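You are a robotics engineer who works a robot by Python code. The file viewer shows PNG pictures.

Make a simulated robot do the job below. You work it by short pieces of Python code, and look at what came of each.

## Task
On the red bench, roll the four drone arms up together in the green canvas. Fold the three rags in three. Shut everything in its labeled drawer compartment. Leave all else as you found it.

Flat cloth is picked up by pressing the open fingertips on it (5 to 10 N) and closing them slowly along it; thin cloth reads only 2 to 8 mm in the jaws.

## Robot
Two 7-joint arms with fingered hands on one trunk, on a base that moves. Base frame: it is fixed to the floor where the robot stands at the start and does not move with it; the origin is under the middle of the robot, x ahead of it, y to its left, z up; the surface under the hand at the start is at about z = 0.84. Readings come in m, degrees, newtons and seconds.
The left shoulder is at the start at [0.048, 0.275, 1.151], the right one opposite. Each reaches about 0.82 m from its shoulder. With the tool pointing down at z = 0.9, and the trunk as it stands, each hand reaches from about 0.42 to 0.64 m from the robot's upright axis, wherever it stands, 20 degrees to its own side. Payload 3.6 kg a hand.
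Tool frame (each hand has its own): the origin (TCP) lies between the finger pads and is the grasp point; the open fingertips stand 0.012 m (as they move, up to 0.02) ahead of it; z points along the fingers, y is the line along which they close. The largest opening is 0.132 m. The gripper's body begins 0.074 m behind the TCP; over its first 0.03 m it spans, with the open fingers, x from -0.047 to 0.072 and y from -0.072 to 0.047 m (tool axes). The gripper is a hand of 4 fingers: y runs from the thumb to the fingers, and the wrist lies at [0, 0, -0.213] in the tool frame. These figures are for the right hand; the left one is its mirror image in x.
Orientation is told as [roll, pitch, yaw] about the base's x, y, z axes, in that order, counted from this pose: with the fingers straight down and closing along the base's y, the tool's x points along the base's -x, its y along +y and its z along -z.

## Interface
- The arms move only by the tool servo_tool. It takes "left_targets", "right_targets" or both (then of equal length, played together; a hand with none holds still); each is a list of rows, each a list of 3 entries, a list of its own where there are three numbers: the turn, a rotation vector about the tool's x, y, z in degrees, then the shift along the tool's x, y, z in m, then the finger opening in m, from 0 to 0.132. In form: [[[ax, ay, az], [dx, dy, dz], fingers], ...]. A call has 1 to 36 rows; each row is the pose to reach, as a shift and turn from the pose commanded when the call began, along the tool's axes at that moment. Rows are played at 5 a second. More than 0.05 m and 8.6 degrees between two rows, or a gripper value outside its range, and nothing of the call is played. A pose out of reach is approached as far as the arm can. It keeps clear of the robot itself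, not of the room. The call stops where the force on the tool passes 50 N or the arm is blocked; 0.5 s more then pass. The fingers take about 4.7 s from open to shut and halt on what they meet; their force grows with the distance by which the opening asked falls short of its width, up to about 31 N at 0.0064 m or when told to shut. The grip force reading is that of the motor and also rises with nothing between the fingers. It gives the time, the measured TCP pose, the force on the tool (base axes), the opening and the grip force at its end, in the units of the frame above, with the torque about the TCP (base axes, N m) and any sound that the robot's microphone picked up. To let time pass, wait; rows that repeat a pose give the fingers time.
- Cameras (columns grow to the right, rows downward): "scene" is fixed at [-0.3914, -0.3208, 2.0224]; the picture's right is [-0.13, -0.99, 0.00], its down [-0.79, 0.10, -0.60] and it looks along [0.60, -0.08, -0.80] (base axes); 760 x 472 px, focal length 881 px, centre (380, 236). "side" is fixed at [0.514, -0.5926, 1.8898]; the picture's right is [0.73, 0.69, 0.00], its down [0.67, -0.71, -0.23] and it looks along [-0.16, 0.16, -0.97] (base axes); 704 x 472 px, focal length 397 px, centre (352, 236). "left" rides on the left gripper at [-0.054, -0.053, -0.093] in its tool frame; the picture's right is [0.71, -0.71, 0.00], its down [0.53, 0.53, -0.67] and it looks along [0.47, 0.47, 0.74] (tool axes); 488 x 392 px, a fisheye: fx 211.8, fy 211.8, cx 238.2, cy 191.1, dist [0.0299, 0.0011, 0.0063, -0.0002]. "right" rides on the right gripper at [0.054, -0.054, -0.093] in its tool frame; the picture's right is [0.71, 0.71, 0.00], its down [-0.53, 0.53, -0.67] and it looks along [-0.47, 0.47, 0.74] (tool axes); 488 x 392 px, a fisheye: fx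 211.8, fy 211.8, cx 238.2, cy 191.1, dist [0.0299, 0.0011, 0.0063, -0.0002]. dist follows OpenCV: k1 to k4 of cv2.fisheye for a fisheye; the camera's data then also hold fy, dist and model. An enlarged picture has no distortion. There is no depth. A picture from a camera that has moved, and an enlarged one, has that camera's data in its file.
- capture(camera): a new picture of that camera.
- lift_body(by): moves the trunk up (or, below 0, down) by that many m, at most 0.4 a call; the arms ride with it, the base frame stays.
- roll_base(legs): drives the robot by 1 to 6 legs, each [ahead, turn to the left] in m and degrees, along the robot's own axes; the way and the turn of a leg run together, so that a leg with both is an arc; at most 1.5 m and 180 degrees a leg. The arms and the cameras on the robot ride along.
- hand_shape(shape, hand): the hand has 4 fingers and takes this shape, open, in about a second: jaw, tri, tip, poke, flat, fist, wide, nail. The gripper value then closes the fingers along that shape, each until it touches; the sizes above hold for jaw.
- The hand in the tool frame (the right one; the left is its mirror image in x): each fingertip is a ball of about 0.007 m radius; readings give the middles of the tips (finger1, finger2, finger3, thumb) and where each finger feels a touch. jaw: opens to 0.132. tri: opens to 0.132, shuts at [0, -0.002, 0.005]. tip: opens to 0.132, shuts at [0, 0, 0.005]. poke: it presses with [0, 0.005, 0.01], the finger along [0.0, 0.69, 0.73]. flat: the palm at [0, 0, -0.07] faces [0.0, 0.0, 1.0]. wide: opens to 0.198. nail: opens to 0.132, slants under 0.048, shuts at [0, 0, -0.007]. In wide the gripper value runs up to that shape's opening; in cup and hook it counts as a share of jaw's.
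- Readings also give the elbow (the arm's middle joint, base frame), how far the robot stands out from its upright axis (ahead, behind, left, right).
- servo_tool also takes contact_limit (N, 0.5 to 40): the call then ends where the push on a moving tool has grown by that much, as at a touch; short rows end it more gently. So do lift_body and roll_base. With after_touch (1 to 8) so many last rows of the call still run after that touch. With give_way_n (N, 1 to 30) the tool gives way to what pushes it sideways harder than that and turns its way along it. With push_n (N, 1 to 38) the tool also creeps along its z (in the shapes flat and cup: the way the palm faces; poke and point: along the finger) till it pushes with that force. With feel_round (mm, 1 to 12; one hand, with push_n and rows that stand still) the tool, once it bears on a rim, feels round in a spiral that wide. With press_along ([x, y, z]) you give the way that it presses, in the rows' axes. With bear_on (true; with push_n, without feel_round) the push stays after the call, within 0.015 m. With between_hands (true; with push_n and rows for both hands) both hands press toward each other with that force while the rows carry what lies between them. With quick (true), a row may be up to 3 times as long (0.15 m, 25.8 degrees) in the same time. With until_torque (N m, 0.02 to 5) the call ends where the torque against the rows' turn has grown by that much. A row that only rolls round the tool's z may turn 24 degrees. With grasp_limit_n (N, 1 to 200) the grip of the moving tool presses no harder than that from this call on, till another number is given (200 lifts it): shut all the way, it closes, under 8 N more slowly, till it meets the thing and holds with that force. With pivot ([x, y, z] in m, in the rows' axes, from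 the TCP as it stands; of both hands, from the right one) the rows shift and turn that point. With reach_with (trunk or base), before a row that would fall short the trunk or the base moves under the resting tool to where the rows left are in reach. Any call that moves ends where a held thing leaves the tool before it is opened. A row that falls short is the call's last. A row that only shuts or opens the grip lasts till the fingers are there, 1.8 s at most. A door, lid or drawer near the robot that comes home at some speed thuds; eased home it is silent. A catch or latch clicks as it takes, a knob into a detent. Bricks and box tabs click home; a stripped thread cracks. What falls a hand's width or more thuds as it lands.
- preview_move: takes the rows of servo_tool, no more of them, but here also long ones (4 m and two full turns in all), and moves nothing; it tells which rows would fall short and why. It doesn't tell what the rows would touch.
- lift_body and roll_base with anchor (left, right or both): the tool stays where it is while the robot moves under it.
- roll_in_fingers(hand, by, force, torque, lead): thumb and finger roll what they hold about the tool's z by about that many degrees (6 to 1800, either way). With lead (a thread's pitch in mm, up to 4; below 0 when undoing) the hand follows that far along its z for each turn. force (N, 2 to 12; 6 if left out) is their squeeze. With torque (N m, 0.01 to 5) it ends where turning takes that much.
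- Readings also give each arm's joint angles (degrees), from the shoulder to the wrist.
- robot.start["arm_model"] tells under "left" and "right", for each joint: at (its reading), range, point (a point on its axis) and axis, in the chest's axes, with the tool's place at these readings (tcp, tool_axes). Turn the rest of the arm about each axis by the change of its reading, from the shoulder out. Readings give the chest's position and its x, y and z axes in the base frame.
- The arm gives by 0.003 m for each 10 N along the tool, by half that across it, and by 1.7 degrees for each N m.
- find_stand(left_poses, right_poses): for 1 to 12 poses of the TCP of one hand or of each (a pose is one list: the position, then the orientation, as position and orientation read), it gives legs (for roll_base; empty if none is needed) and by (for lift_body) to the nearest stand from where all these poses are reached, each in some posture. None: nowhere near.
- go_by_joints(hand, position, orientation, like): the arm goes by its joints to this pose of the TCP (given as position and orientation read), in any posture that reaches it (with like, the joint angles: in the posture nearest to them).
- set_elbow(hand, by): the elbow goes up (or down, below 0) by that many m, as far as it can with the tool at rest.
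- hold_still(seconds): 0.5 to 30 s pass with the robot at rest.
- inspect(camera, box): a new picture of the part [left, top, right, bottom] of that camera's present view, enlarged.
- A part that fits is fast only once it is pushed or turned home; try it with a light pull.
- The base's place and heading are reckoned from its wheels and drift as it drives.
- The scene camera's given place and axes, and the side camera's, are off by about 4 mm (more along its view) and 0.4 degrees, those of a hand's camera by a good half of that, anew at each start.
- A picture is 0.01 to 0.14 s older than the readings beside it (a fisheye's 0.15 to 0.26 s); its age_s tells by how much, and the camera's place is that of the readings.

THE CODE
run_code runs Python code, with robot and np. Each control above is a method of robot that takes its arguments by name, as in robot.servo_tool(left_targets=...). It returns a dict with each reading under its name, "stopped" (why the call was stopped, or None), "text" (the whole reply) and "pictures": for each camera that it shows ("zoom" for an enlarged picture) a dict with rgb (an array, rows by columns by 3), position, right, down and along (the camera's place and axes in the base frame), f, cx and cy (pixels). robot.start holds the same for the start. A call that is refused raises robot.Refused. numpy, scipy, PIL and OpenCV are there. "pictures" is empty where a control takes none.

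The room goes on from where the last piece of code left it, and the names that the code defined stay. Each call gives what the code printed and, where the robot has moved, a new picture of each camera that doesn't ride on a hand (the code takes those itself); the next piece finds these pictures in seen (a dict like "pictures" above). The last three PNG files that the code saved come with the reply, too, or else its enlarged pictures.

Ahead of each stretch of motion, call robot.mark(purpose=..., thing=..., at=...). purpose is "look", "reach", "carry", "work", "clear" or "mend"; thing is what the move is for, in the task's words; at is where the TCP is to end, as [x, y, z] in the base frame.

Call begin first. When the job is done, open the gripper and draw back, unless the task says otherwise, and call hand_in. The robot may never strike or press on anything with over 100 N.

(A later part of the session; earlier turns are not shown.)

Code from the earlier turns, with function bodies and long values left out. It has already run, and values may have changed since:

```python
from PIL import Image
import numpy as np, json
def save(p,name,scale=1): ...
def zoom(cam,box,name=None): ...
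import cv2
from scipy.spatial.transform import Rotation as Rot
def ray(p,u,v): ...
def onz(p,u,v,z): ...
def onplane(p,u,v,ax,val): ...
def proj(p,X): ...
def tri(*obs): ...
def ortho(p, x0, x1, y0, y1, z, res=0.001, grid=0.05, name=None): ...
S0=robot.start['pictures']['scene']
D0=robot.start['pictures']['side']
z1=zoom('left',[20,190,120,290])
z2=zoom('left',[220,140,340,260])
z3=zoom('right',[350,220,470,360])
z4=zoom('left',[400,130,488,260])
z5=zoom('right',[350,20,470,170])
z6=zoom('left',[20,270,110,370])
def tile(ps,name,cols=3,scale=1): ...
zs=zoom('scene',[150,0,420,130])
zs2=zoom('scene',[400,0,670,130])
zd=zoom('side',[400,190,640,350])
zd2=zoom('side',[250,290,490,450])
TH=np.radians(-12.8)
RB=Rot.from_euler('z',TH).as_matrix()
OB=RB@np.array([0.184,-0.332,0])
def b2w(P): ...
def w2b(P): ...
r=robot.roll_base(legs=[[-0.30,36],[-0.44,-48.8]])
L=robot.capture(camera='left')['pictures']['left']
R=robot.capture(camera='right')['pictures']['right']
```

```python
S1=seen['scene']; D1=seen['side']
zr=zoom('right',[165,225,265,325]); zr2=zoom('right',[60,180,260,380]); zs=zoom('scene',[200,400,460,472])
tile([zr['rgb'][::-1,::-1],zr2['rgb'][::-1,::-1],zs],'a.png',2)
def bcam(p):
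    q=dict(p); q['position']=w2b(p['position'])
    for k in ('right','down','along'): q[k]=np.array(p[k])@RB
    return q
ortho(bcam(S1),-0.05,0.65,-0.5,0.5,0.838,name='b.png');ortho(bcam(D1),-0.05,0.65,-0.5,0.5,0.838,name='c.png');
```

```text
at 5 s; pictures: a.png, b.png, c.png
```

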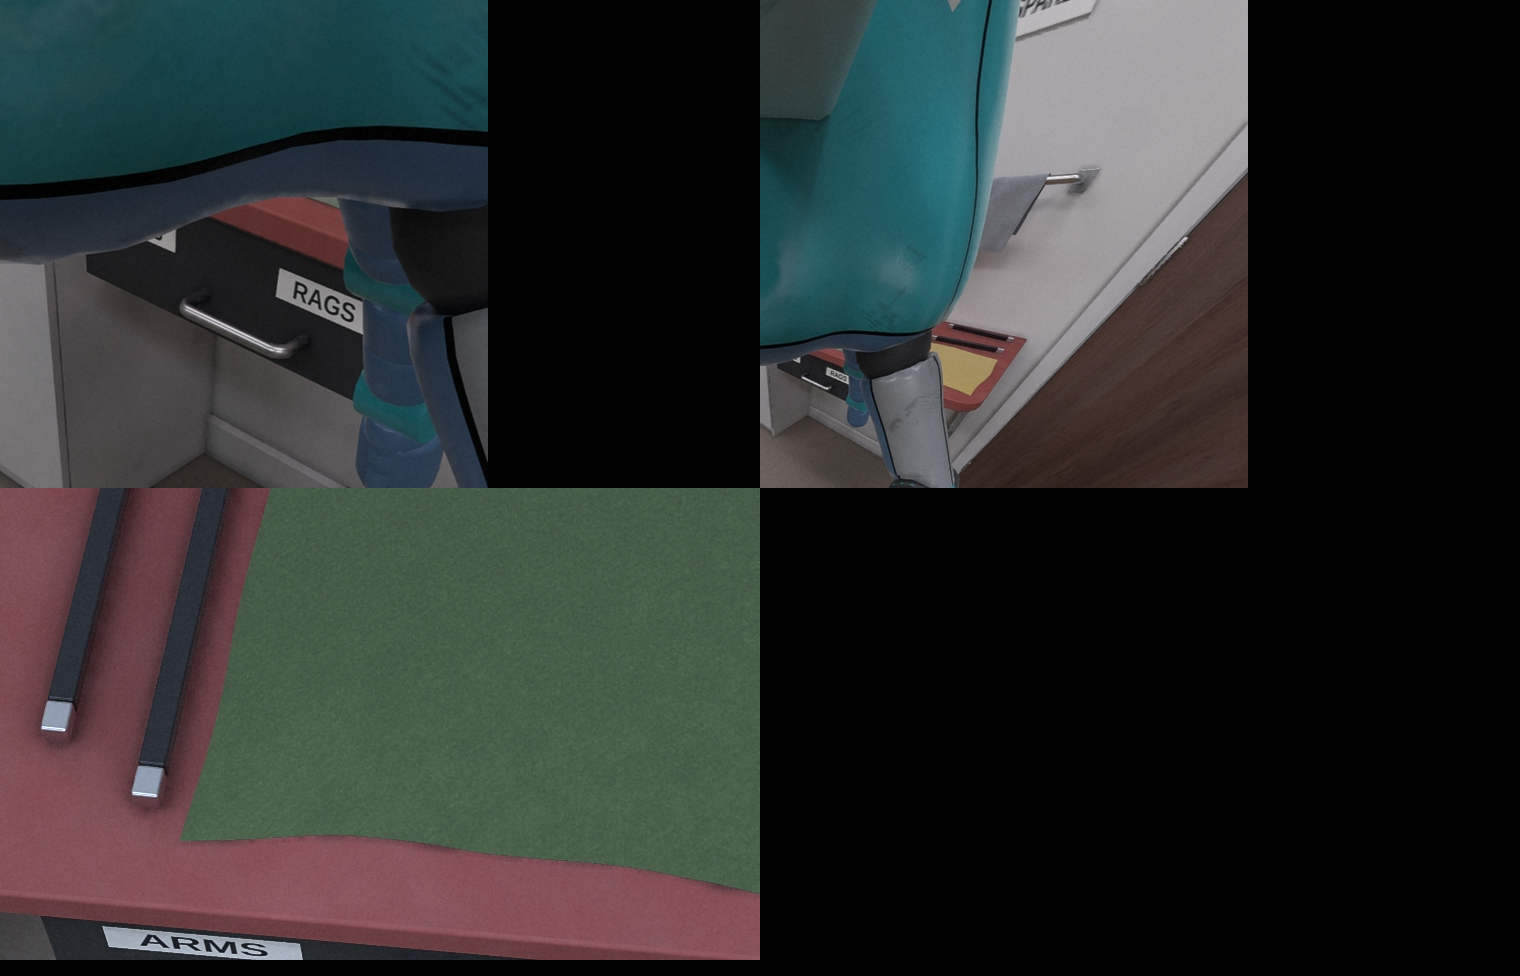

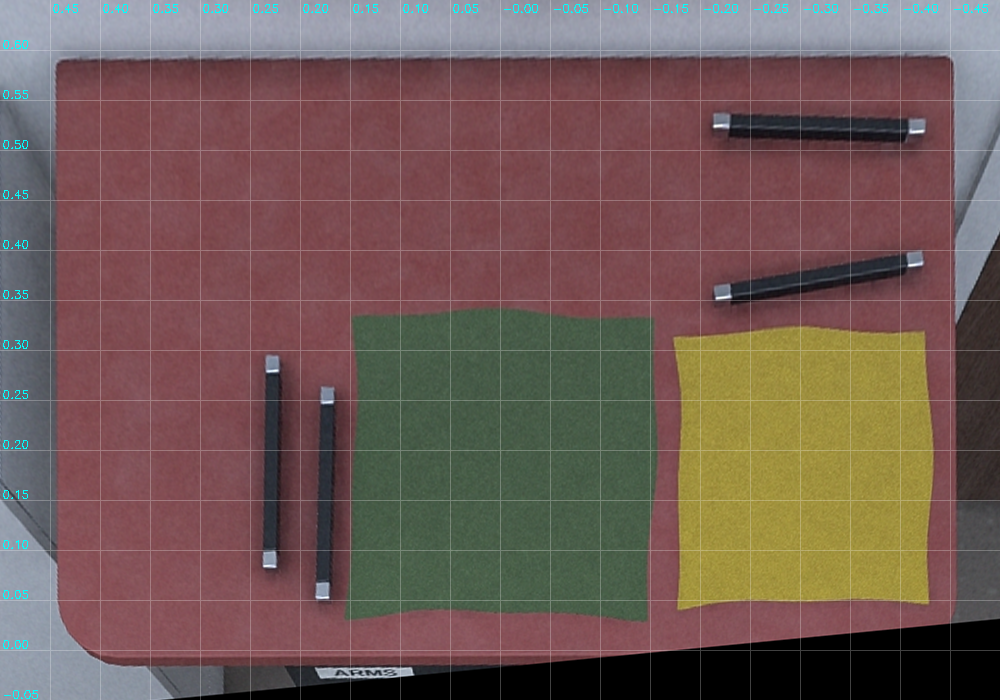

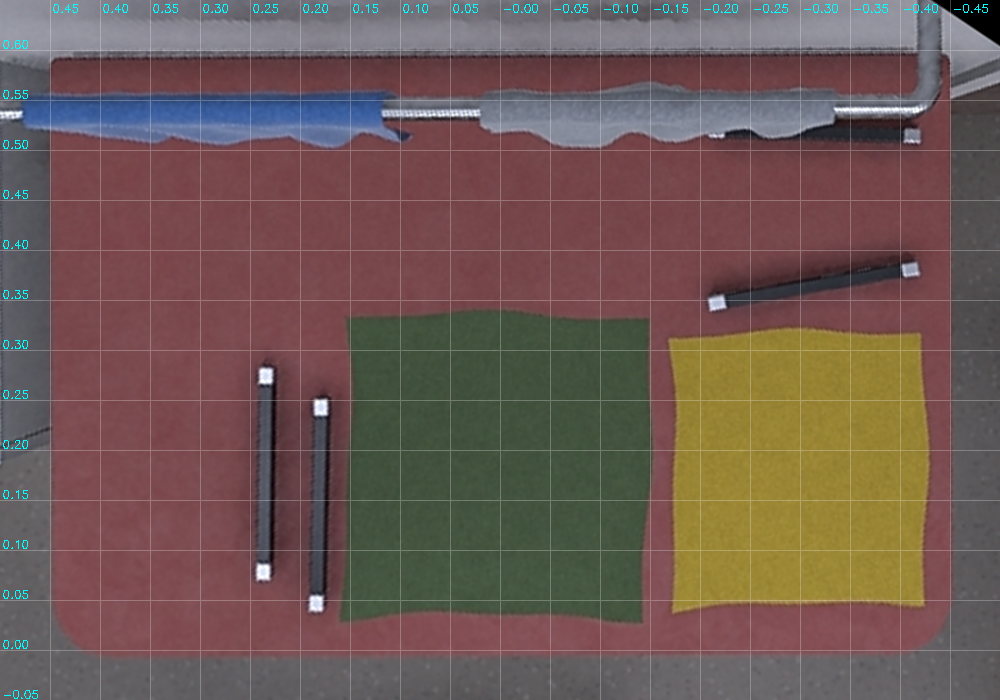

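```python
def zoomat(cam,P,half,camd=None):
    # P in bench frame (nominal), half = half width in px
    p=camd if camd is not None else bcam(S1 if cam=='scene' else D1)
    u,v=proj(p,P)[0]; W,H=(760,472) if cam=='scene' else (704,472)
    hw=half; hh=half*H/W
    u=np.clip(u,hw,W-hw); v=np.clip(v,hh,H-hh)
    return zoom(cam,[float(u-hw),float(v-hh),float(u+hw),float(v+hh)])
za=zoomat('scene',[0.07,0.2,0.845],63); zb=zoomat('side',[0.07,0.2,0.845],58)
zc=zoomat('scene',[0.35,-0.19,0.845],63); zd=zoomat('side',[0.35,-0.19,0.845],58)
tile([za,zb,zc,zd],'a.png',2)
print([(z['f'],z['cx'],z['cy']) for z in (za,zb,zc,zd)])
zrb=bcam(zr)
for nm,(u,v) in dict(handleL=(186,303),handleR=(288,350),footL=(200,298),footR=(302,341),drawerBL=(87,268),ragsTL=(280,268),ragsBL=(277,296)).items():
    print(nm,[onplane(zrb,488-u,488-v,0,x).round(3).tolist() for x in (-0.02,0.01)])
print(w2b(r['right_position']),w2b(r['left_position']),w2b([-0.6986,-0.172,0]))
```

```text
[(5312.5, 1249.8, -757.4), (2406.6, 214.3, 768.7), (5309.3, -370.5, 53.0), (2407.4, 592.9, -203.7)]
handleL [[-0.02, 0.046, 0.734], [0.01, 0.072, 0.714]]
handleR [[-0.02, -0.077, 0.735], [0.01, -0.057, 0.714]]
footL [[-0.02, 0.028, 0.745], [0.01, 0.054, 0.726]]
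footR [[-0.02, -0.09, 0.748], [0.01, -0.071, 0.729]]
drawerBL [[-0.02, 0.186, 0.723], [0.01, 0.219, 0.702]]
ragsTL [[-0.02, -0.057, 0.802], [0.01, -0.036, 0.785]]
ragsBL [[-0.02, -0.058, 0.778], [0.01, -0.037, 0.76]]
[-0.53532823 -0.39787408  1.0285    ] [-0.47994996 -0.04626746  1.0566    ] [-0.827133    0.00950053  0.        ]
at 5 s; pictures: a.png
```

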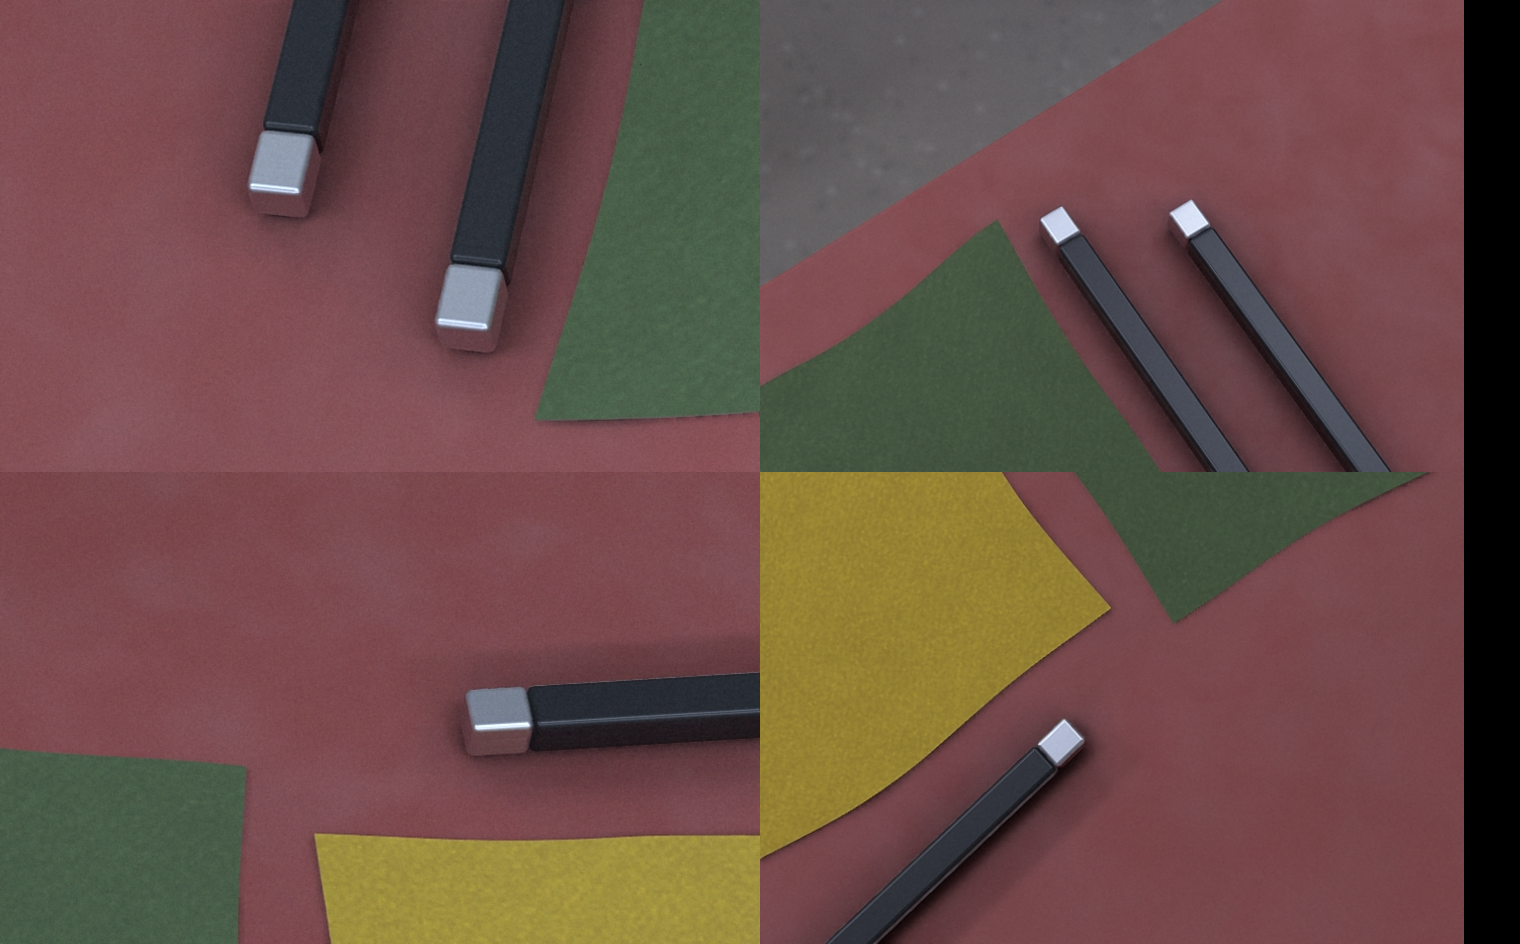

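```python
from scipy.optimize import least_squares
def hsvmask(rgb,kind):
    h=cv2.cvtColor(cv2.GaussianBlur(np.ascontiguousarray(rgb.astype(np.uint8)),(0,0),1.0),cv2.COLOR_RGB2HSV).astype(int)
    H,Sa,V=h[...,0],h[...,1],h[...,2]
    if kind=='green': m=(H>35)&(H<75)&(Sa>35)&(V<170)
    if kind=='yellow': m=(H>17)&(H<35)&(Sa>100)
    if kind=='blue': m=(H>102)&(H<120)&(Sa>110)
    if kind=='cap': m=(V>125)&(Sa<70)
    if kind=='grey': m=(Sa<50)&(V>60)&(V<175)
    return m.astype(np.uint8)
def tofull(z,base,u,v):
    return ((u-z['cx'])/z['f']*base['f']+base['cx'], (v-z['cy'])/z['f']*base['f']+base['cy'])
obs={}
corners={'g_nl':('green',[0.03,0.157],(-1,1)),'g_nr':('green',[0.029,-0.145],(-1,-1)),'g_fl':('green',[0.333,0.15],(1,1)),'g_fr':('green',[0.332,-0.152],(1,-1)),
 'y_nl':('yellow',[0.04,-0.176],(-1,1)),'y_nr':('yellow',[0.045,-0.427],(-1,-1)),'y_fl':('yellow',[0.312,-0.172],(1,1)),'y_fr':('yellow',[0.317,-0.422],(1,-1))}
caps={'a1n':[0.078,0.234],'a1f':[0.274,0.232],'a2n':[0.047,0.181],'a2f':[0.243,0.177],'a3l':[0.347,-0.219],'a3r':[0.381,-0.412],'a4r':[0.514,-0.414]}
for cam,base in (('scene',S1),('side',D1)):
    half=63 if cam=='scene' else 58
    for k,(kind,P,d) in corners.items():
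        z=zoomat(cam,P+[0.838],half); zb_=bcam(z); m=hsvmask(z['rgb'],kind); m=cv2.morphologyEx(m,cv2.MORPH_OPEN,np.ones((3,3)))
        vs,us=np.nonzero(m); D=((us+0.5-z['cx'])/z['f'])[:,None]*zb_['right']+((vs+0.5-z['cy'])/z['f'])[:,None]*zb_['down']+zb_['along']
        Q=zb_['position']+D*((0.838-zb_['position'][2])/D[:,2])[:,None]
        ok=np.hypot(Q[:,0]-P[0],Q[:,1]-P[1])<0.02
        sc=np.where(ok,Q[:,0]*d[0]+Q[:,1]*d[1],-9); i=np.argsort(-sc)[:3]
        obs.setdefault(k,{})[cam]=tofull(z,base,us[i].mean()+0.5,vs[i].mean()+0.5)
    for k,P in caps.items():
        z=zoomat(cam,P+[0.852],half); m=hsvmask(z['rgb'],'cap'); n,lab,st,ce=cv2.connectedComponentsWithStats(m)
        uv=proj(bcam(z),P+[0.852])[0]; c=[(np.hypot(*(ce[i]-uv)),i) for i in range(1,n) if 300<st[i,4]<9000]
        i=min(c)[1]; obs.setdefault(k,{})[cam]=tofull(z,base,ce[i][0]+0.5,ce[i][1]+0.5)
for k,o in obs.items(): 
    X,e=tri((bcam(S1),*o['scene']),(bcam(D1),*o['side'])); print(k,X.round(4),round(e[0],4))
def adj(p,x):
    q=dict(p); Rr=Rot.from_rotvec(x[3:6]).as_matrix(); q['position']=np.array(p['position'])+x[:3]
    for k in ('right','down','along'): q[k]=Rr@np.array(p[k])
    return q
keys=list(obs); X0=np.array([tri((bcam(S1),*obs[k]['scene']),(bcam(D1),*obs[k]['side']))[0] for k in keys])
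def res(x):
    a=adj(bcam(S1),x[:6]); b=adj(bcam(D1),x[6:12]); zt,zc=x[12:14]; P=x[14:].reshape(-1,2); out=[]
    for k,p in zip(keys,P):
        Q=[p[0],p[1],zc if k[0]=='a' else zt]
        out+=list((proj(a,Q)[0]-obs[k]['scene'])/0.4)+list((proj(b,Q)[0]-obs[k]['side'])/0.4)
    for o in (0,6): out+=list(x[o:o+3]/0.004)+list(x[o+3:o+6]/np.radians(0.3))
    return out
s=least_squares(res,np.r_[np.zeros(12),0.838,0.852,X0[:,:2].ravel()])
print(s.x[:14].round(4),np.abs(s.fun[:-12]).max()*0.4)
ADJ={'scene':s.x[:6],'side':s.x[6:12]}; PT=dict(zip(keys,s.x[14:].reshape(-1,2)))
for k in keys: print(k,PT[k].round(4))
def fcam(p,cam): return adj(bcam(p),ADJ[cam])
print('a4l',onz(fcam(S1,'scene'),523.5,187.5,s.x[13]))
```

```text
g_nl [0.0309 0.1579 0.8367] 0.0028
g_nr [ 0.0294 -0.1443  0.8367] 0.0034
g_fl [0.3337 0.1509 0.838 ] 0.0031
g_fr [ 0.3329 -0.151   0.8363] 0.0034
y_nl [ 0.0402 -0.1749  0.8373] 0.0029
y_nr [ 0.0458 -0.426   0.837 ] 0.0029
y_fl [ 0.3124 -0.1712  0.8369] 0.0029
y_fr [ 0.3185 -0.4222  0.8363] 0.0027
a1n [0.0848 0.23   0.8507] 0.0031
a1f [0.2782 0.2273 0.8505] 0.0032
a2n [0.0537 0.1776 0.8508] 0.0031
a2f [0.2471 0.173  0.8504] 0.0032
a3l [ 0.3498 -0.2185  0.8487] 0.0031
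a3r [ 0.3828 -0.4099  0.8478] 0.0027
a4r [ 0.5154 -0.4121  0.8466] 0.0026
[ 1.000e-04  1.700e-03 -1.000e-04  2.000e-04 -1.900e-03  1.500e-03
 -1.000e-04 -1.700e-03  1.000e-04 -9.000e-04  2.100e-03  1.200e-03
  8.433e-01  8.558e-01] 0.28240521158420506
g_nl [0.03   0.1566]
g_nr [ 0.0293 -0.1445]
g_fl [0.3322 0.1502]
g_fr [ 0.3314 -0.1506]
y_nl [ 0.0403 -0.1747]
y_nr [ 0.0465 -0.4246]
y_fl [ 0.3114 -0.1706]
y_fr [ 0.3179 -0.4202]
a1n [0.084  0.2286]
a1f [0.2766 0.2261]
a2n [0.0531 0.1764]
a2f [0.2457 0.172 ]
a3l [ 0.3485 -0.2176]
a3r [ 0.3814 -0.4076]
a4r [ 0.5127 -0.4093]
a4l [ 0.51716613 -0.21643265  0.85576687]
at 5 s; pictures: 059_zoom.png, 060_zoom.png, 061_zoom.png
```

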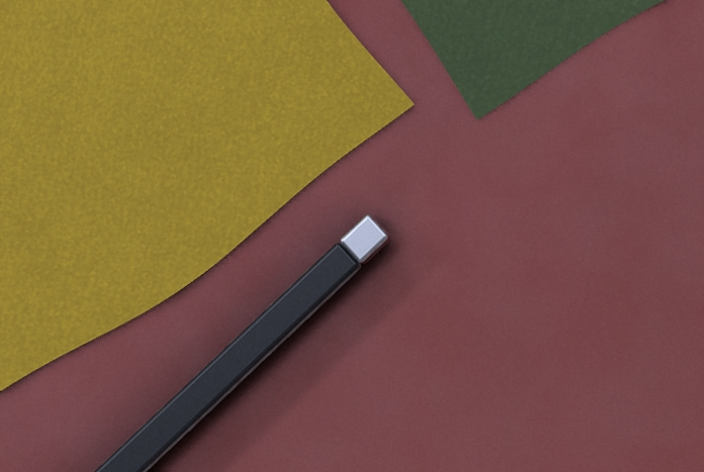

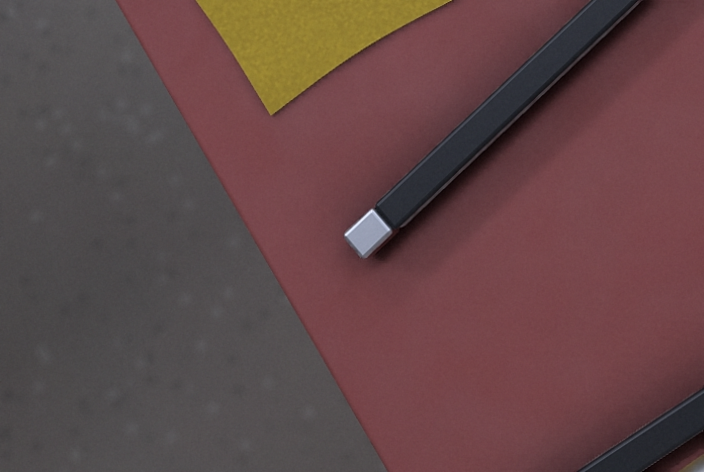

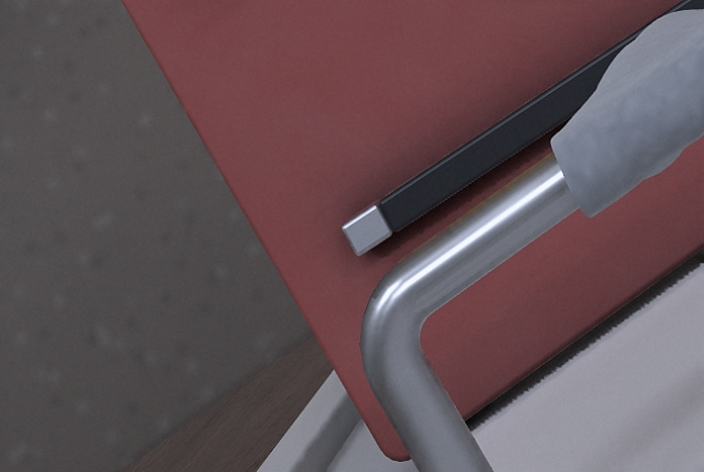

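```python
AM=robot.start['arm_model']; R0=np.diag([-1.,1,-1])
def eul2R(e): return Rot.from_euler('xyz',e,degrees=True).as_matrix()@R0
def R2eul(Rm): return Rot.from_matrix(Rm@R0).as_euler('xyz',degrees=True)
def rv(v): return cv2.Rodrigues(np.asarray(v,float))[0]
def rlog(Rm): return Rot.from_matrix(Rm).as_rotvec()
def Rx(a): return rv([np.radians(a),0,0])
def Ry(a): return rv([0,np.radians(a),0])
def Rz(a): return rv([0,0,np.radians(a)])
def fk(h,q):
    m=AM[h]; Rm=np.eye(3); t=np.zeros(3); pts=[]; axs=[]
    for i in range(7):
        a=np.array(m['axis'][i]); p=np.array(m['point'][i]); a=a/np.linalg.norm(a)
        pts.append(Rm@p+t); axs.append(Rm@a)
        Ri=rv(a*np.radians(q[i]-m['at'][i])); t=Rm@(p-Ri@p)+t; Rm=Rm@Ri
    return Rm@np.array(m['tcp'])+t, Rm@np.array(m['tool_axes']).T, np.array(pts), np.array(axs)
def ik(h,p,Rm,q0,it=80,margin=3):
    lo,hi=np.array(AM[h]['range']).T; lo=lo+margin; hi=hi-margin; q=np.clip(np.array(q0,float),lo,hi); mid=(lo+hi)/2
    for k in range(it):
        t,Rc,pts,axs=fk(h,q); e=np.r_[p-t,0.25*rlog(Rm@Rc.T)]
        J=np.r_[np.cross(axs,t-pts).T,0.25*axs.T]
        g=-((q-mid)/(hi-lo)*2)**5*0.1 if k<it-15 else np.zeros(7)
        act=np.ones(7,bool)
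        for _ in range(3):
            Ja=J*act; Jp=Ja.T@np.linalg.inv(Ja@Ja.T+4e-4*np.eye(6)); dq=Jp@e+(np.eye(7)-Jp@Ja)@(g*act)
            bad=((q<=lo+1e-6)&(dq<0))|((q>=hi-1e-6)&(dq>0))
            if not (bad&act).any(): break
            act&=~bad
        dq=np.degrees(dq); dq*=min(1,15/max(np.abs(dq).max(),1e-9)); q=np.clip(q+dq,lo,hi)
        if k>12 and np.linalg.norm(e)<2e-4 and np.abs(dq).max()<0.3: break
    t,Rc,pts,axs=fk(h,q)
    return q,np.linalg.norm(p-t),np.degrees(np.linalg.norm(rlog(Rm@Rc.T))),pts
CH0=np.array(robot.start['chest axes']).T; CP0=np.array(robot.start['chest position'])
def chest_of(stand,lift=0):
    Rs=Rz(stand[2]); return np.array([stand[0],stand[1],lift])+Rs@CP0, Rs@CH0
Q0={'right':[[30,40,0,90,-30,60,30],[6,100,12,120,-68,90,40],[50,60,-50,80,0,80,0]],'left':[[30,40,0,90,30,60,-30],[6,100,-12,120,68,90,-40],[50,60,50,80,0,80,0],[100,17,-60,90,-80,100,90]]}
def reach(h,P,Rm,stand,lift=0,q0=None):
    cp,cr=chest_of(stand,lift); best=None
    for q in ([q0] if q0 is not None else Q0[h]):
        o=ik(h,cr.T@(np.array(P)-cp),cr.T@Rm,q)
        if best is None or o[1]+o[2]*0.004<best[1]+best[2]*0.004-1e-3: best=o
    return best[0].round(0),round(best[1],3),round(best[2],1),(best[3][3]@cr.T+cp).round(2)
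for h in ('left','right'):
    t,Rc,pts,_=fk(h,r[h+'_joint angles']); cr=np.array(r['chest axes']).T
    print(h,cr@t+r['chest position'],r[h+'_position'],R2eul(cr@Rc))
    print(pts.round(3), np.linalg.norm(pts[3]-pts[1]),np.linalg.norm(pts[5]-pts[3]))
    print(fk(h,[0,0,0,2,0,0,0])[2].round(3))
for st in [(-0.22,0.02,25),(-0.22,0.02,30),(-0.25,0,30),(-0.22,0,15),(-0.2,0,0)]:
    print(st)
    for tilt in (0,10):
        print('  a4',tilt,reach('right',[0.515,-0.313,0.853],Ry(-tilt)@eul2R([0,0,90]),st))
    print('  a3',reach('right',[0.365,-0.313,0.853],eul2R([0,0,100]),st),'canvas',reach('right',[0.15,0,0.86],eul2R([0,0,90]),st))
    print('  a1',reach('left',[0.18,0.227,0.853],eul2R([0,0,180]),st),'canvas',reach('left',[0.15,0,0.86],eul2R([0,0,90]),st))
```

```text
left [-0.37333878 -0.30330826  1.05854475] [-0.3724, -0.3033, 1.0566] [ -0.28733357   0.2461723  -13.05253714]
[[ 0.019  0.215  0.002]
 [ 0.039  0.275  0.025]
 [ 0.13   0.27   0.044]
 [ 0.34   0.228  0.095]
 [ 0.358  0.136  0.119]
 [ 0.334 -0.055  0.156]
 [ 0.336 -0.056  0.101]] 0.31337385064764756 0.2895560400437955
[[ 0.019  0.215  0.002]
 [ 0.019  0.283  0.001]
 [ 0.019  0.283 -0.092]
 [ 0.048  0.283 -0.311]
 [ 0.022  0.283 -0.404]
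 [ 0.029  0.283 -0.6  ]
 [ 0.031  0.283 -0.655]]
right [-0.50565282 -0.63372003  1.02979697] [-0.5043, -0.6339, 1.0285] [  0.02473282   0.49540659 -12.950813  ]
[[ 0.019 -0.214  0.002]
 [ 0.022 -0.282  0.002]
 [ 0.022 -0.373  0.026]
 [ 0.05  -0.581  0.093]
 [ 0.136 -0.539  0.111]
 [ 0.28  -0.408  0.126]
 [ 0.282 -0.408  0.071]] 0.3134143407390926 0.2895046868784688
[[ 0.019 -0.214  0.002]
 [ 0.019 -0.283  0.001]
 [ 0.019 -0.283 -0.092]
 [ 0.049 -0.283 -0.311]
 [ 0.023 -0.283 -0.404]
 [ 0.03  -0.283 -0.599]
 [ 0.032 -0.283 -0.654]]
(-0.22, 0.02, 25)
  a4 0 (array([ 63.,  64., -61.,  36., -91.,  83.,   9.]), np.float64(0.0), np.float64(0.0), array([ 0.23, -0.33,  1.1 ]))
  a4 10 (array([ 52.,  72., -51.,  58., -97.,  74.,  21.]), np.float64(0.0), np.float64(0.0), array([ 0.2 , -0.38,  1.1 ]))
  a3 (array([ 26.,  89., -34.,  95., -91.,  78.,  29.]), np.float64(0.0), np.float64(0.0), array([ 0.13, -0.47,  1.12])) canvas (array([  73.,   55.,  -77.,  130., -101.,   83.,  116.]), np.float64(0.0), np.float64(0.0), array([ 0.25, -0.27,  1.11]))
  a1 (array([ 81.,  23., -76.,  84.,  82., -85., -38.]), np.float64(0.0), np.float64(0.0), array([-0.02,  0.43,  1.09])) canvas (array([111.,  -9., -99.,  66., -67.,  65.,  65.]), np.float64(0.0), np.float64(0.0), array([0.01, 0.23, 1.19]))
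(-0.22, 0.02, 30)
  a4 0 (array([ 53.,  74., -56.,  48., -88.,  81.,  14.]), np.float64(0.0), np.float64(0.0), array([ 0.23, -0.35,  1.11]))
  a4 10 (array([ 39.,  79., -41.,  65., -97.,  74.,  23.]), np.float64(0.0), np.float64(0.0), array([ 0.2 , -0.39,  1.1 ]))
  a3 (array([  3.,  94., -15.,  99., -89.,  75.,  29.]), np.float64(0.0), np.float64(0.0), array([ 0.13, -0.46,  1.14])) canvas (array([  68.,   60.,  -74.,  135., -103.,   84.,  119.]), np.float64(0.0), np.float64(0.0), array([ 0.26, -0.26,  1.11]))
  a1 (array([ 84.,  16., -77.,  77.,  83., -84., -43.]), np.float64(0.0), np.float64(0.0), array([-0.04,  0.42,  1.1 ])) canvas (array([112., -15., -97.,  59., -66.,  67.,  59.]), np.float64(0.0), np.float64(0.0), array([-0.01,  0.22,  1.18]))
(-0.25, 0, 30)
  a4 0 (array([ 64.,  64., -64.,  26., -87.,  82.,   5.]), np.float64(0.0), np.float64(0.0), array([ 0.23, -0.31,  1.1 ]))
  a4 10 (array([ 49.,  73., -48.,  53., -97.,  74.,  19.]), np.float64(0.0), np.float64(0.0), array([ 0.2 , -0.38,  1.1 ]))
  a3 (array([ 19.,  90., -29.,  93., -90.,  78.,  28.]), np.float64(0.0), np.float64(0.0), array([ 0.13, -0.46,  1.13])) canvas (array([  71.,   59.,  -75.,  128., -100.,   83.,  113.]), np.float64(0.0), np.float64(0.0), array([ 0.24, -0.27,  1.12]))
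  a1 (array([ 87.,  14., -80.,  66.,  88., -81., -51.]), np.float64(0.0), np.float64(0.0), array([-0.06,  0.38,  1.11])) canvas (array([106., -15., -92.,  51., -73.,  73.,  53.]), np.float64(0.0), np.float64(0.0), array([-0.04,  0.21,  1.15]))
(-0.22, 0, 15)
  a4 0 (array([ 78.,  37., -66.,   5., -93.,  81.,  -3.]), np.float64(0.016), np.float64(1.7), array([ 0.21, -0.27,  1.1 ]))
  a4 10 (array([ 69.,  50., -62.,  36., -99.,  74.,  14.]), np.float64(0.0), np.float64(0.0), array([ 0.19, -0.35,  1.1 ]))
  a3 (array([ 58.,  74., -62.,  86., -92.,  80.,  29.]), np.float64(0.0), np.float64(0.0), array([ 0.13, -0.47,  1.12])) canvas (array([ 81.,  40., -82., 117., -98.,  81., 108.]), np.float64(0.0), np.float64(0.0), array([ 0.21, -0.28,  1.12]))
  a1 (array([ 77.,  39., -76.,  99.,  82., -84., -31.]), np.float64(0.0), np.float64(0.0), array([0.01, 0.46, 1.1 ])) canvas (array([106.,   6., -98.,  83., -76.,  65.,  77.]), np.float64(0.0), np.float64(0.0), array([0.06, 0.25, 1.19]))
(-0.2, 0, 0)
  a4 0 (array([ 83.,  21., -71.,   5., -92.,  77.,  -0.]), np.float64(0.051), np.float64(5.4), array([ 0.16, -0.28,  1.1 ]))
  a4 10 (array([ 83.,  22., -87.,   7., -76.,  69.,   0.]), np.float64(0.025), np.float64(2.5), array([ 0.16, -0.28,  1.1 ]))
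  a3 (array([ 74.,  52., -74.,  70., -91.,  80.,  23.]), np.float64(0.0), np.float64(0.0), array([ 0.11, -0.44,  1.11])) canvas (array([ 88.,  23., -84., 104., -95.,  79.,  98.]), np.float64(0.0), np.float64(0.0), array([ 0.16, -0.28,  1.13]))
  a1 (array([ 67.,  61., -71., 121.,  80., -83., -16.]), np.float64(0.0), np.float64(0.0), array([0.07, 0.49, 1.11])) canvas (array([ 96.,  24., -93., 104., -89.,  70.,  98.]), np.float64(0.0), np.float64(0.0), array([0.16, 0.27, 1.17]))
at 5 s; pictures: none, as the robot has not moved
```

```python
robot.mark(purpose='reach',thing='drone arms',at=b2w([0.21,-0.24,1.03]).round(3).tolist())
r=robot.roll_base(legs=[[0.24,-17],[0.365,43]])
print(r['text'])
print(w2b(list(r['robot x, y, heading'][:2])+[0]),r['robot x, y, heading'][2]+12.8)
```

```text
t: 9.3
left_position: [0.2328, -0.2992, 1.0571]
left_orientation: [-0.2, 0.2, 13.5]
left_wrist_force: [0.0, 0.0, 0.3]
left_moment: [-0.01, 0.01, 0.0]
left_grip_width: 0.1317
left_grasp_force: 0.1
left_shape: jaw
left_fingertips: [[-0.0728, -0.0008, 0.0055], [-0.0001, 0.0729, 0.0047], [0.0723, -0.0005, 0.0051], [-0.0005, -0.0733, 0.0053]]
left_joint angles: [102.5, 17.4, -61.0, 91.2, -79.5, 100.9, 6.5]
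left_elbow: [0.1701, -0.0219, 1.2101]
right_position: [0.2625, -0.6539, 1.0293]
right_orientation: [0.1, 0.4, 13.6]
right_wrist_force: [-0.2, 0.3, 0.1]
right_moment: [-0.03, -0.03, 0.01]
right_grip_width: 0.1317
right_grasp_force: 0.0
right_shape: jaw
right_fingertips: [[0.0723, 0.0002, 0.0055], [0.0, 0.072, 0.005], [-0.0729, -0.0004, 0.0054], [-0.001, -0.0718, 0.0045]]
right_joint angles: [7.2, 105.5, 11.3, 128.7, -67.5, 92.8, 132.4]
right_elbow: [0.0811, -0.877, 1.22]
trunk travel left (down, up): [-0.405, 0.271]
robot x, y, heading: [-0.1198, -0.328, 14.1]
stands out: [0.43, 0.25, 0.34, 0.66]
chest position: [-0.1102, -0.3259, 1.1279]
chest axes: [[0.9707, 0.2377, -0.0359], [-0.2378, 0.9713, 0.0], [0.0349, 0.0085, 0.9994]]
[-0.22815499 -0.0143905   0.        ] 26.9
at 9 s; pictures: scene, side
```

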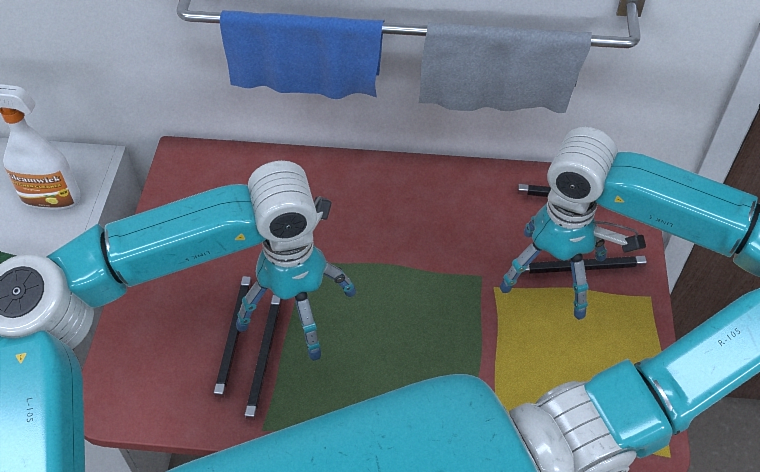

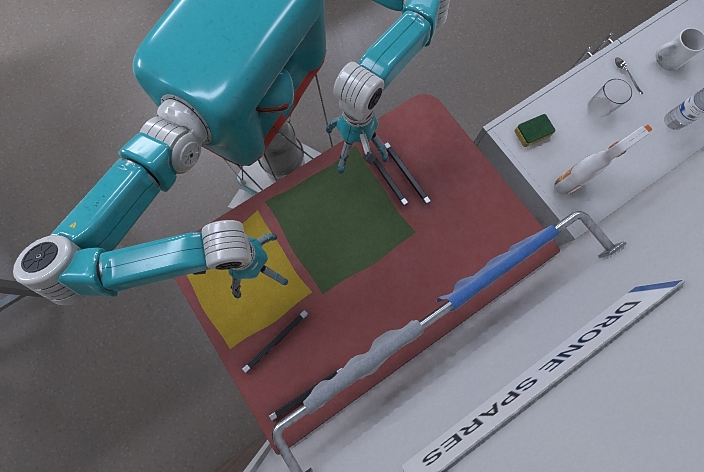

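```python
CAL={'left':np.zeros(4),'right':np.zeros(4)}   # true = Rz(dth)*(told-c)+c + d
CALC=np.array([0.2,0,0])
def t2b(h,p,Rm=None):
    c=CAL[h]; Rc=Rz(c[3]); P=(w2b(p)-CALC)@Rc.T+CALC+c[:3]
    return P if Rm is None else (P,Rc@RB.T@Rm)
def b2t(h,P,Rm=None):
    c=CAL[h]; Rc=Rz(c[3]); p=b2w((np.array(P,float)-c[:3]-CALC)@Rc+CALC)
    return p if Rm is None else (p,RB@Rc.T@Rm)
def pose(h,rr=None):
    rr=rr or r
    return t2b(h,np.array(rr[h+'_position']),eul2R(rr[h+'_orientation']))
def tips(h,rr=None):
    rr=rr or r; P,Rm=pose(h,rr); return P+np.array(rr[h+'_fingertips'])@Rm.T
def hcam(h,p):
    q=dict(p); c=CAL[h]; q['position']=t2b(h,p['position'])
    for k in ('right','down','along'): q[k]=Rz(c[3])@RB.T@np.array(p[k])
    return q
def zb(cam,P,half=63):
    z=zoomat(cam,P,half,fcam(S1 if cam=='scene' else D1,cam)); return fcam(z,cam)
def mark_pts(p,Ps,rad=None,scale=1,col=(255,255,0)):
    im=np.ascontiguousarray(p['rgb'].astype(np.uint8)).copy()
    if scale!=1: im=cv2.resize(im,None,fx=scale,fy=scale,interpolation=cv2.INTER_CUBIC)
    for P in Ps:
        u,v=proj(p,P)[0]*scale-0.5
        if not (abs(u)<5000 and abs(v)<5000): continue
        rr_=4 if rad is None else p['f']*scale*rad/np.linalg.norm(np.array(P)-p['position'])
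        cv2.circle(im,(int(u*16),int(v*16)),int(rr_*16),col,1,cv2.LINE_AA,4)
    return im
def showtips(name,hs=('left','right'),half=70):
    ims=[]
    for h in hs:
        for cam in ('scene','side'):
            z=zb(cam,pose(h)[0],half); ims.append(mark_pts(z,tips(h),0.007))
    tile(ims,name,2)
showtips('a.png',half=85)
KP=[list(PT[k])+[0.856 if k[0]=='a' else 0.8433] for k in PT]+[[0.5172,-0.2164,0.856]]
HL=robot.capture(camera='left')['pictures']['left']; HR=robot.capture(camera='right')['pictures']['right']
tile([mark_pts(hcam('left',HL),KP,scale=2),mark_pts(hcam('right',HR),KP,scale=2)],'b.png',2)
```

```text
at 9 s; pictures: a.png, b.png
```

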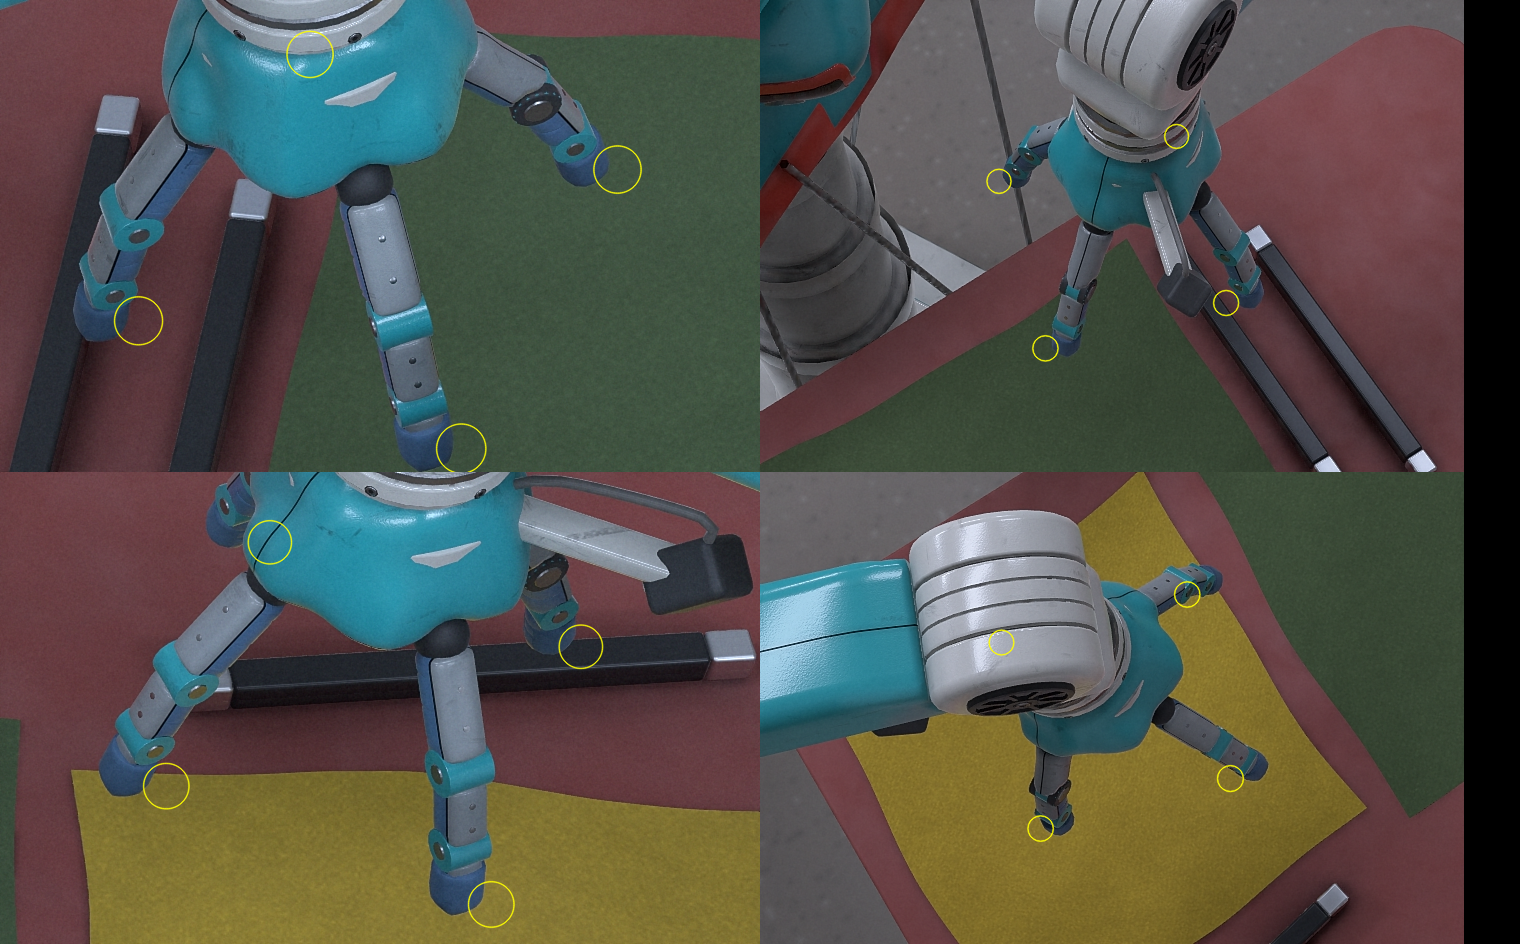

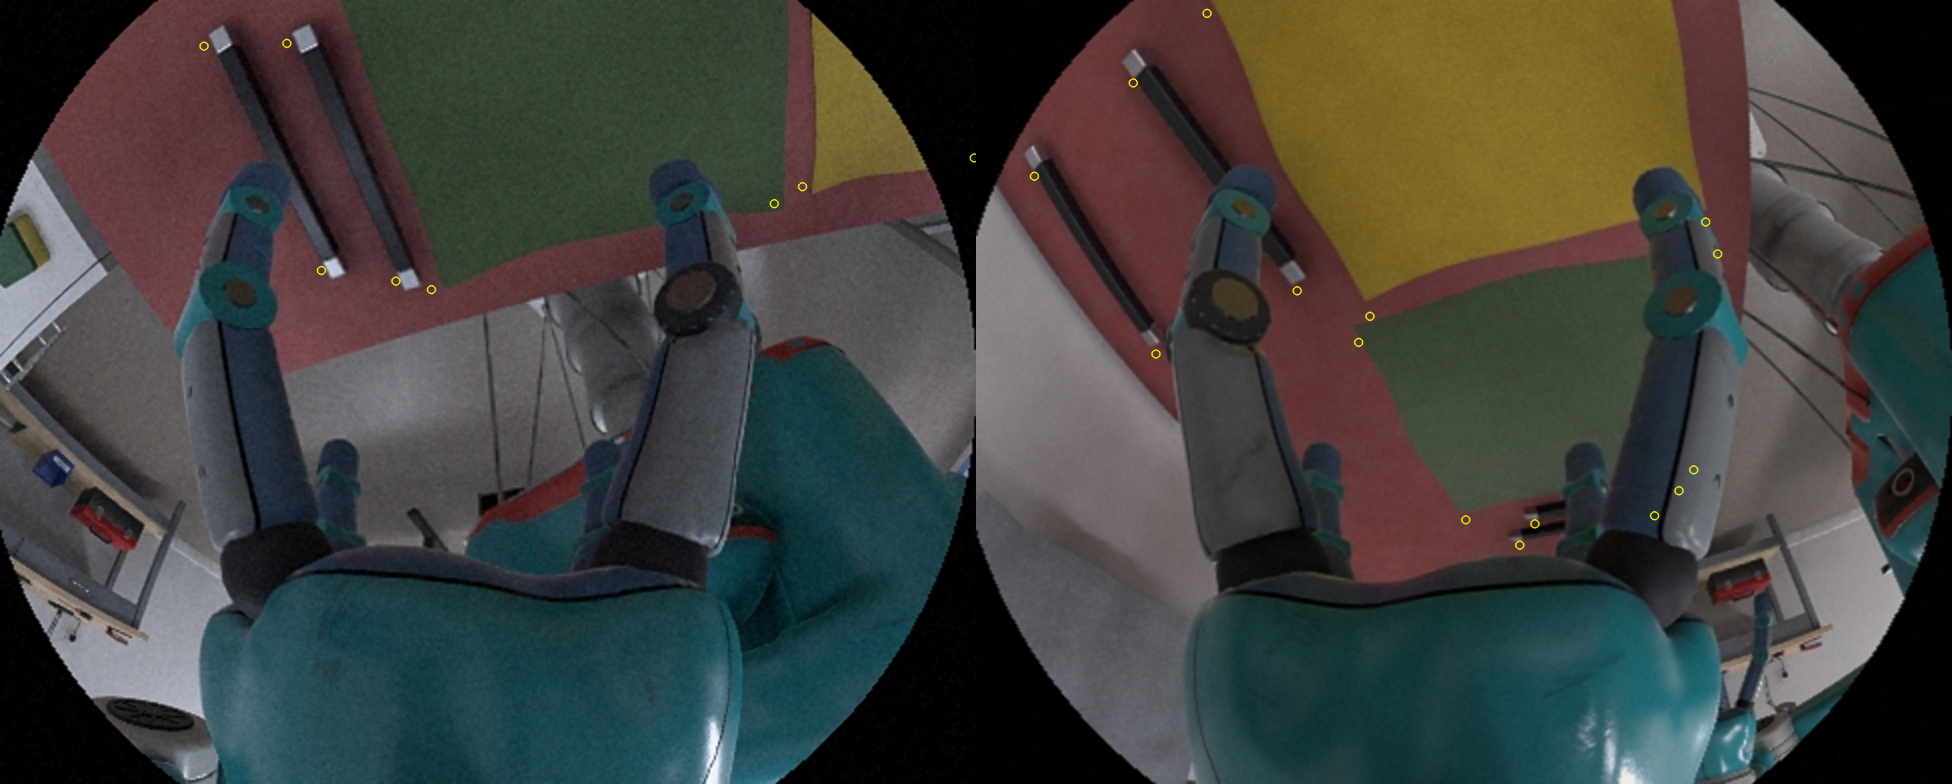

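```python
def fitcal(h,tipobs=(),camobs=(),hp=None,rr=None,fixrot=None,verbose=True):
    # tipobs: (cam dict, u, v) matched to nearest tip; camobs: (3D point,u,v) in hand picture hp
    old=CAL[h].copy(); T=tips(h,rr)
    idx=[int(np.argmin(np.linalg.norm(proj(p,T)-[u,v],axis=1))) for p,u,v in tipobs]
    def f(x):
        CAL[h]=np.array(x); out=[]; T=tips(h,rr)
        for i,(p,u,v) in zip(idx,tipobs): out+=list((proj(p,T[i])[0]-[u,v])/p['f']*np.linalg.norm(T[i]-p['position'])/0.001)
        if hp is not None:
            q=hcam(h,hp)
            for P,u,v in camobs: out+=list((proj(q,P)[0]-[u,v])/1.0)
        out.append((x[3]-(old[3] if fixrot is None else fixrot))/(1.0 if fixrot is None else 0.01)); out+=list((x[:3]-old[:3])/0.05)
        return out
    s=least_squares(f,old); CAL[h]=old
    if verbose: print(h,s.x.round(4),'rms',np.sqrt(np.mean(s.fun[:-4]**2)).round(2))
    return s.x
Z={(h,c):zb(c,pose(h)[0],85) for h in ('left','right') for c in ('scene','side')}
tl=[(Z['left','scene'],*p) for p in [(101,315),(583,161),(424,445)]]+[(Z['left','side'],*p) for p in [(256,175),(307,343),(490,295)]]
tr=[(Z['right','scene'],*p) for p in [(126,298),(550,158),(457,416),(231,49)]]+[(Z['right','side'],*p) for p in [(449,107),(494,295),(300,350)]]
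K=dict(zip(list(PT)+['a4l'],KP))
cl=[(K[k],u/2,v/2) for k,u,v in [('a1f',221,39),('a2f',305,38),('a1n',335,267),('a2n',408,279),('g_nl',445,289),('g_nr',784,207),('y_nl',813,193)]]
cr_=[(K[k],(u-976)/2,v/2) for k,u,v in [('a3r',1134,62),('a4r',1034,156),('a3l',1293,271),('a4l',1152,337),('y_fl',1366,300),('g_fr',1355,326),('g_fl',1463,511)]]
a=fitcal('left',tl); fitcal('left',camobs=cl,hp=HL); b=fitcal('right',tr); fitcal('right',camobs=cr_,hp=HR)
a=fitcal('left',tl,cl,HL); b=fitcal('right',tr,cr_,HR)
```

```text
left [ 0.003   0.0125 -0.0016  0.5847] rms 0.92
left [4.300e-03 1.240e-02 1.000e-04 5.608e-01] rms 0.45
right [0.0008 0.0122 0.0051 0.3141] rms 1.26
right [4.000e-04 1.190e-02 6.100e-03 5.021e-01] rms 0.34
left [ 0.0033  0.0125 -0.0012  0.5626] rms 0.8
right [3.000e-04 1.220e-02 5.500e-03 4.509e-01] rms 0.95
at 9 s; pictures: 071_zoom.png, 072_zoom.png, 073_zoom.png
```

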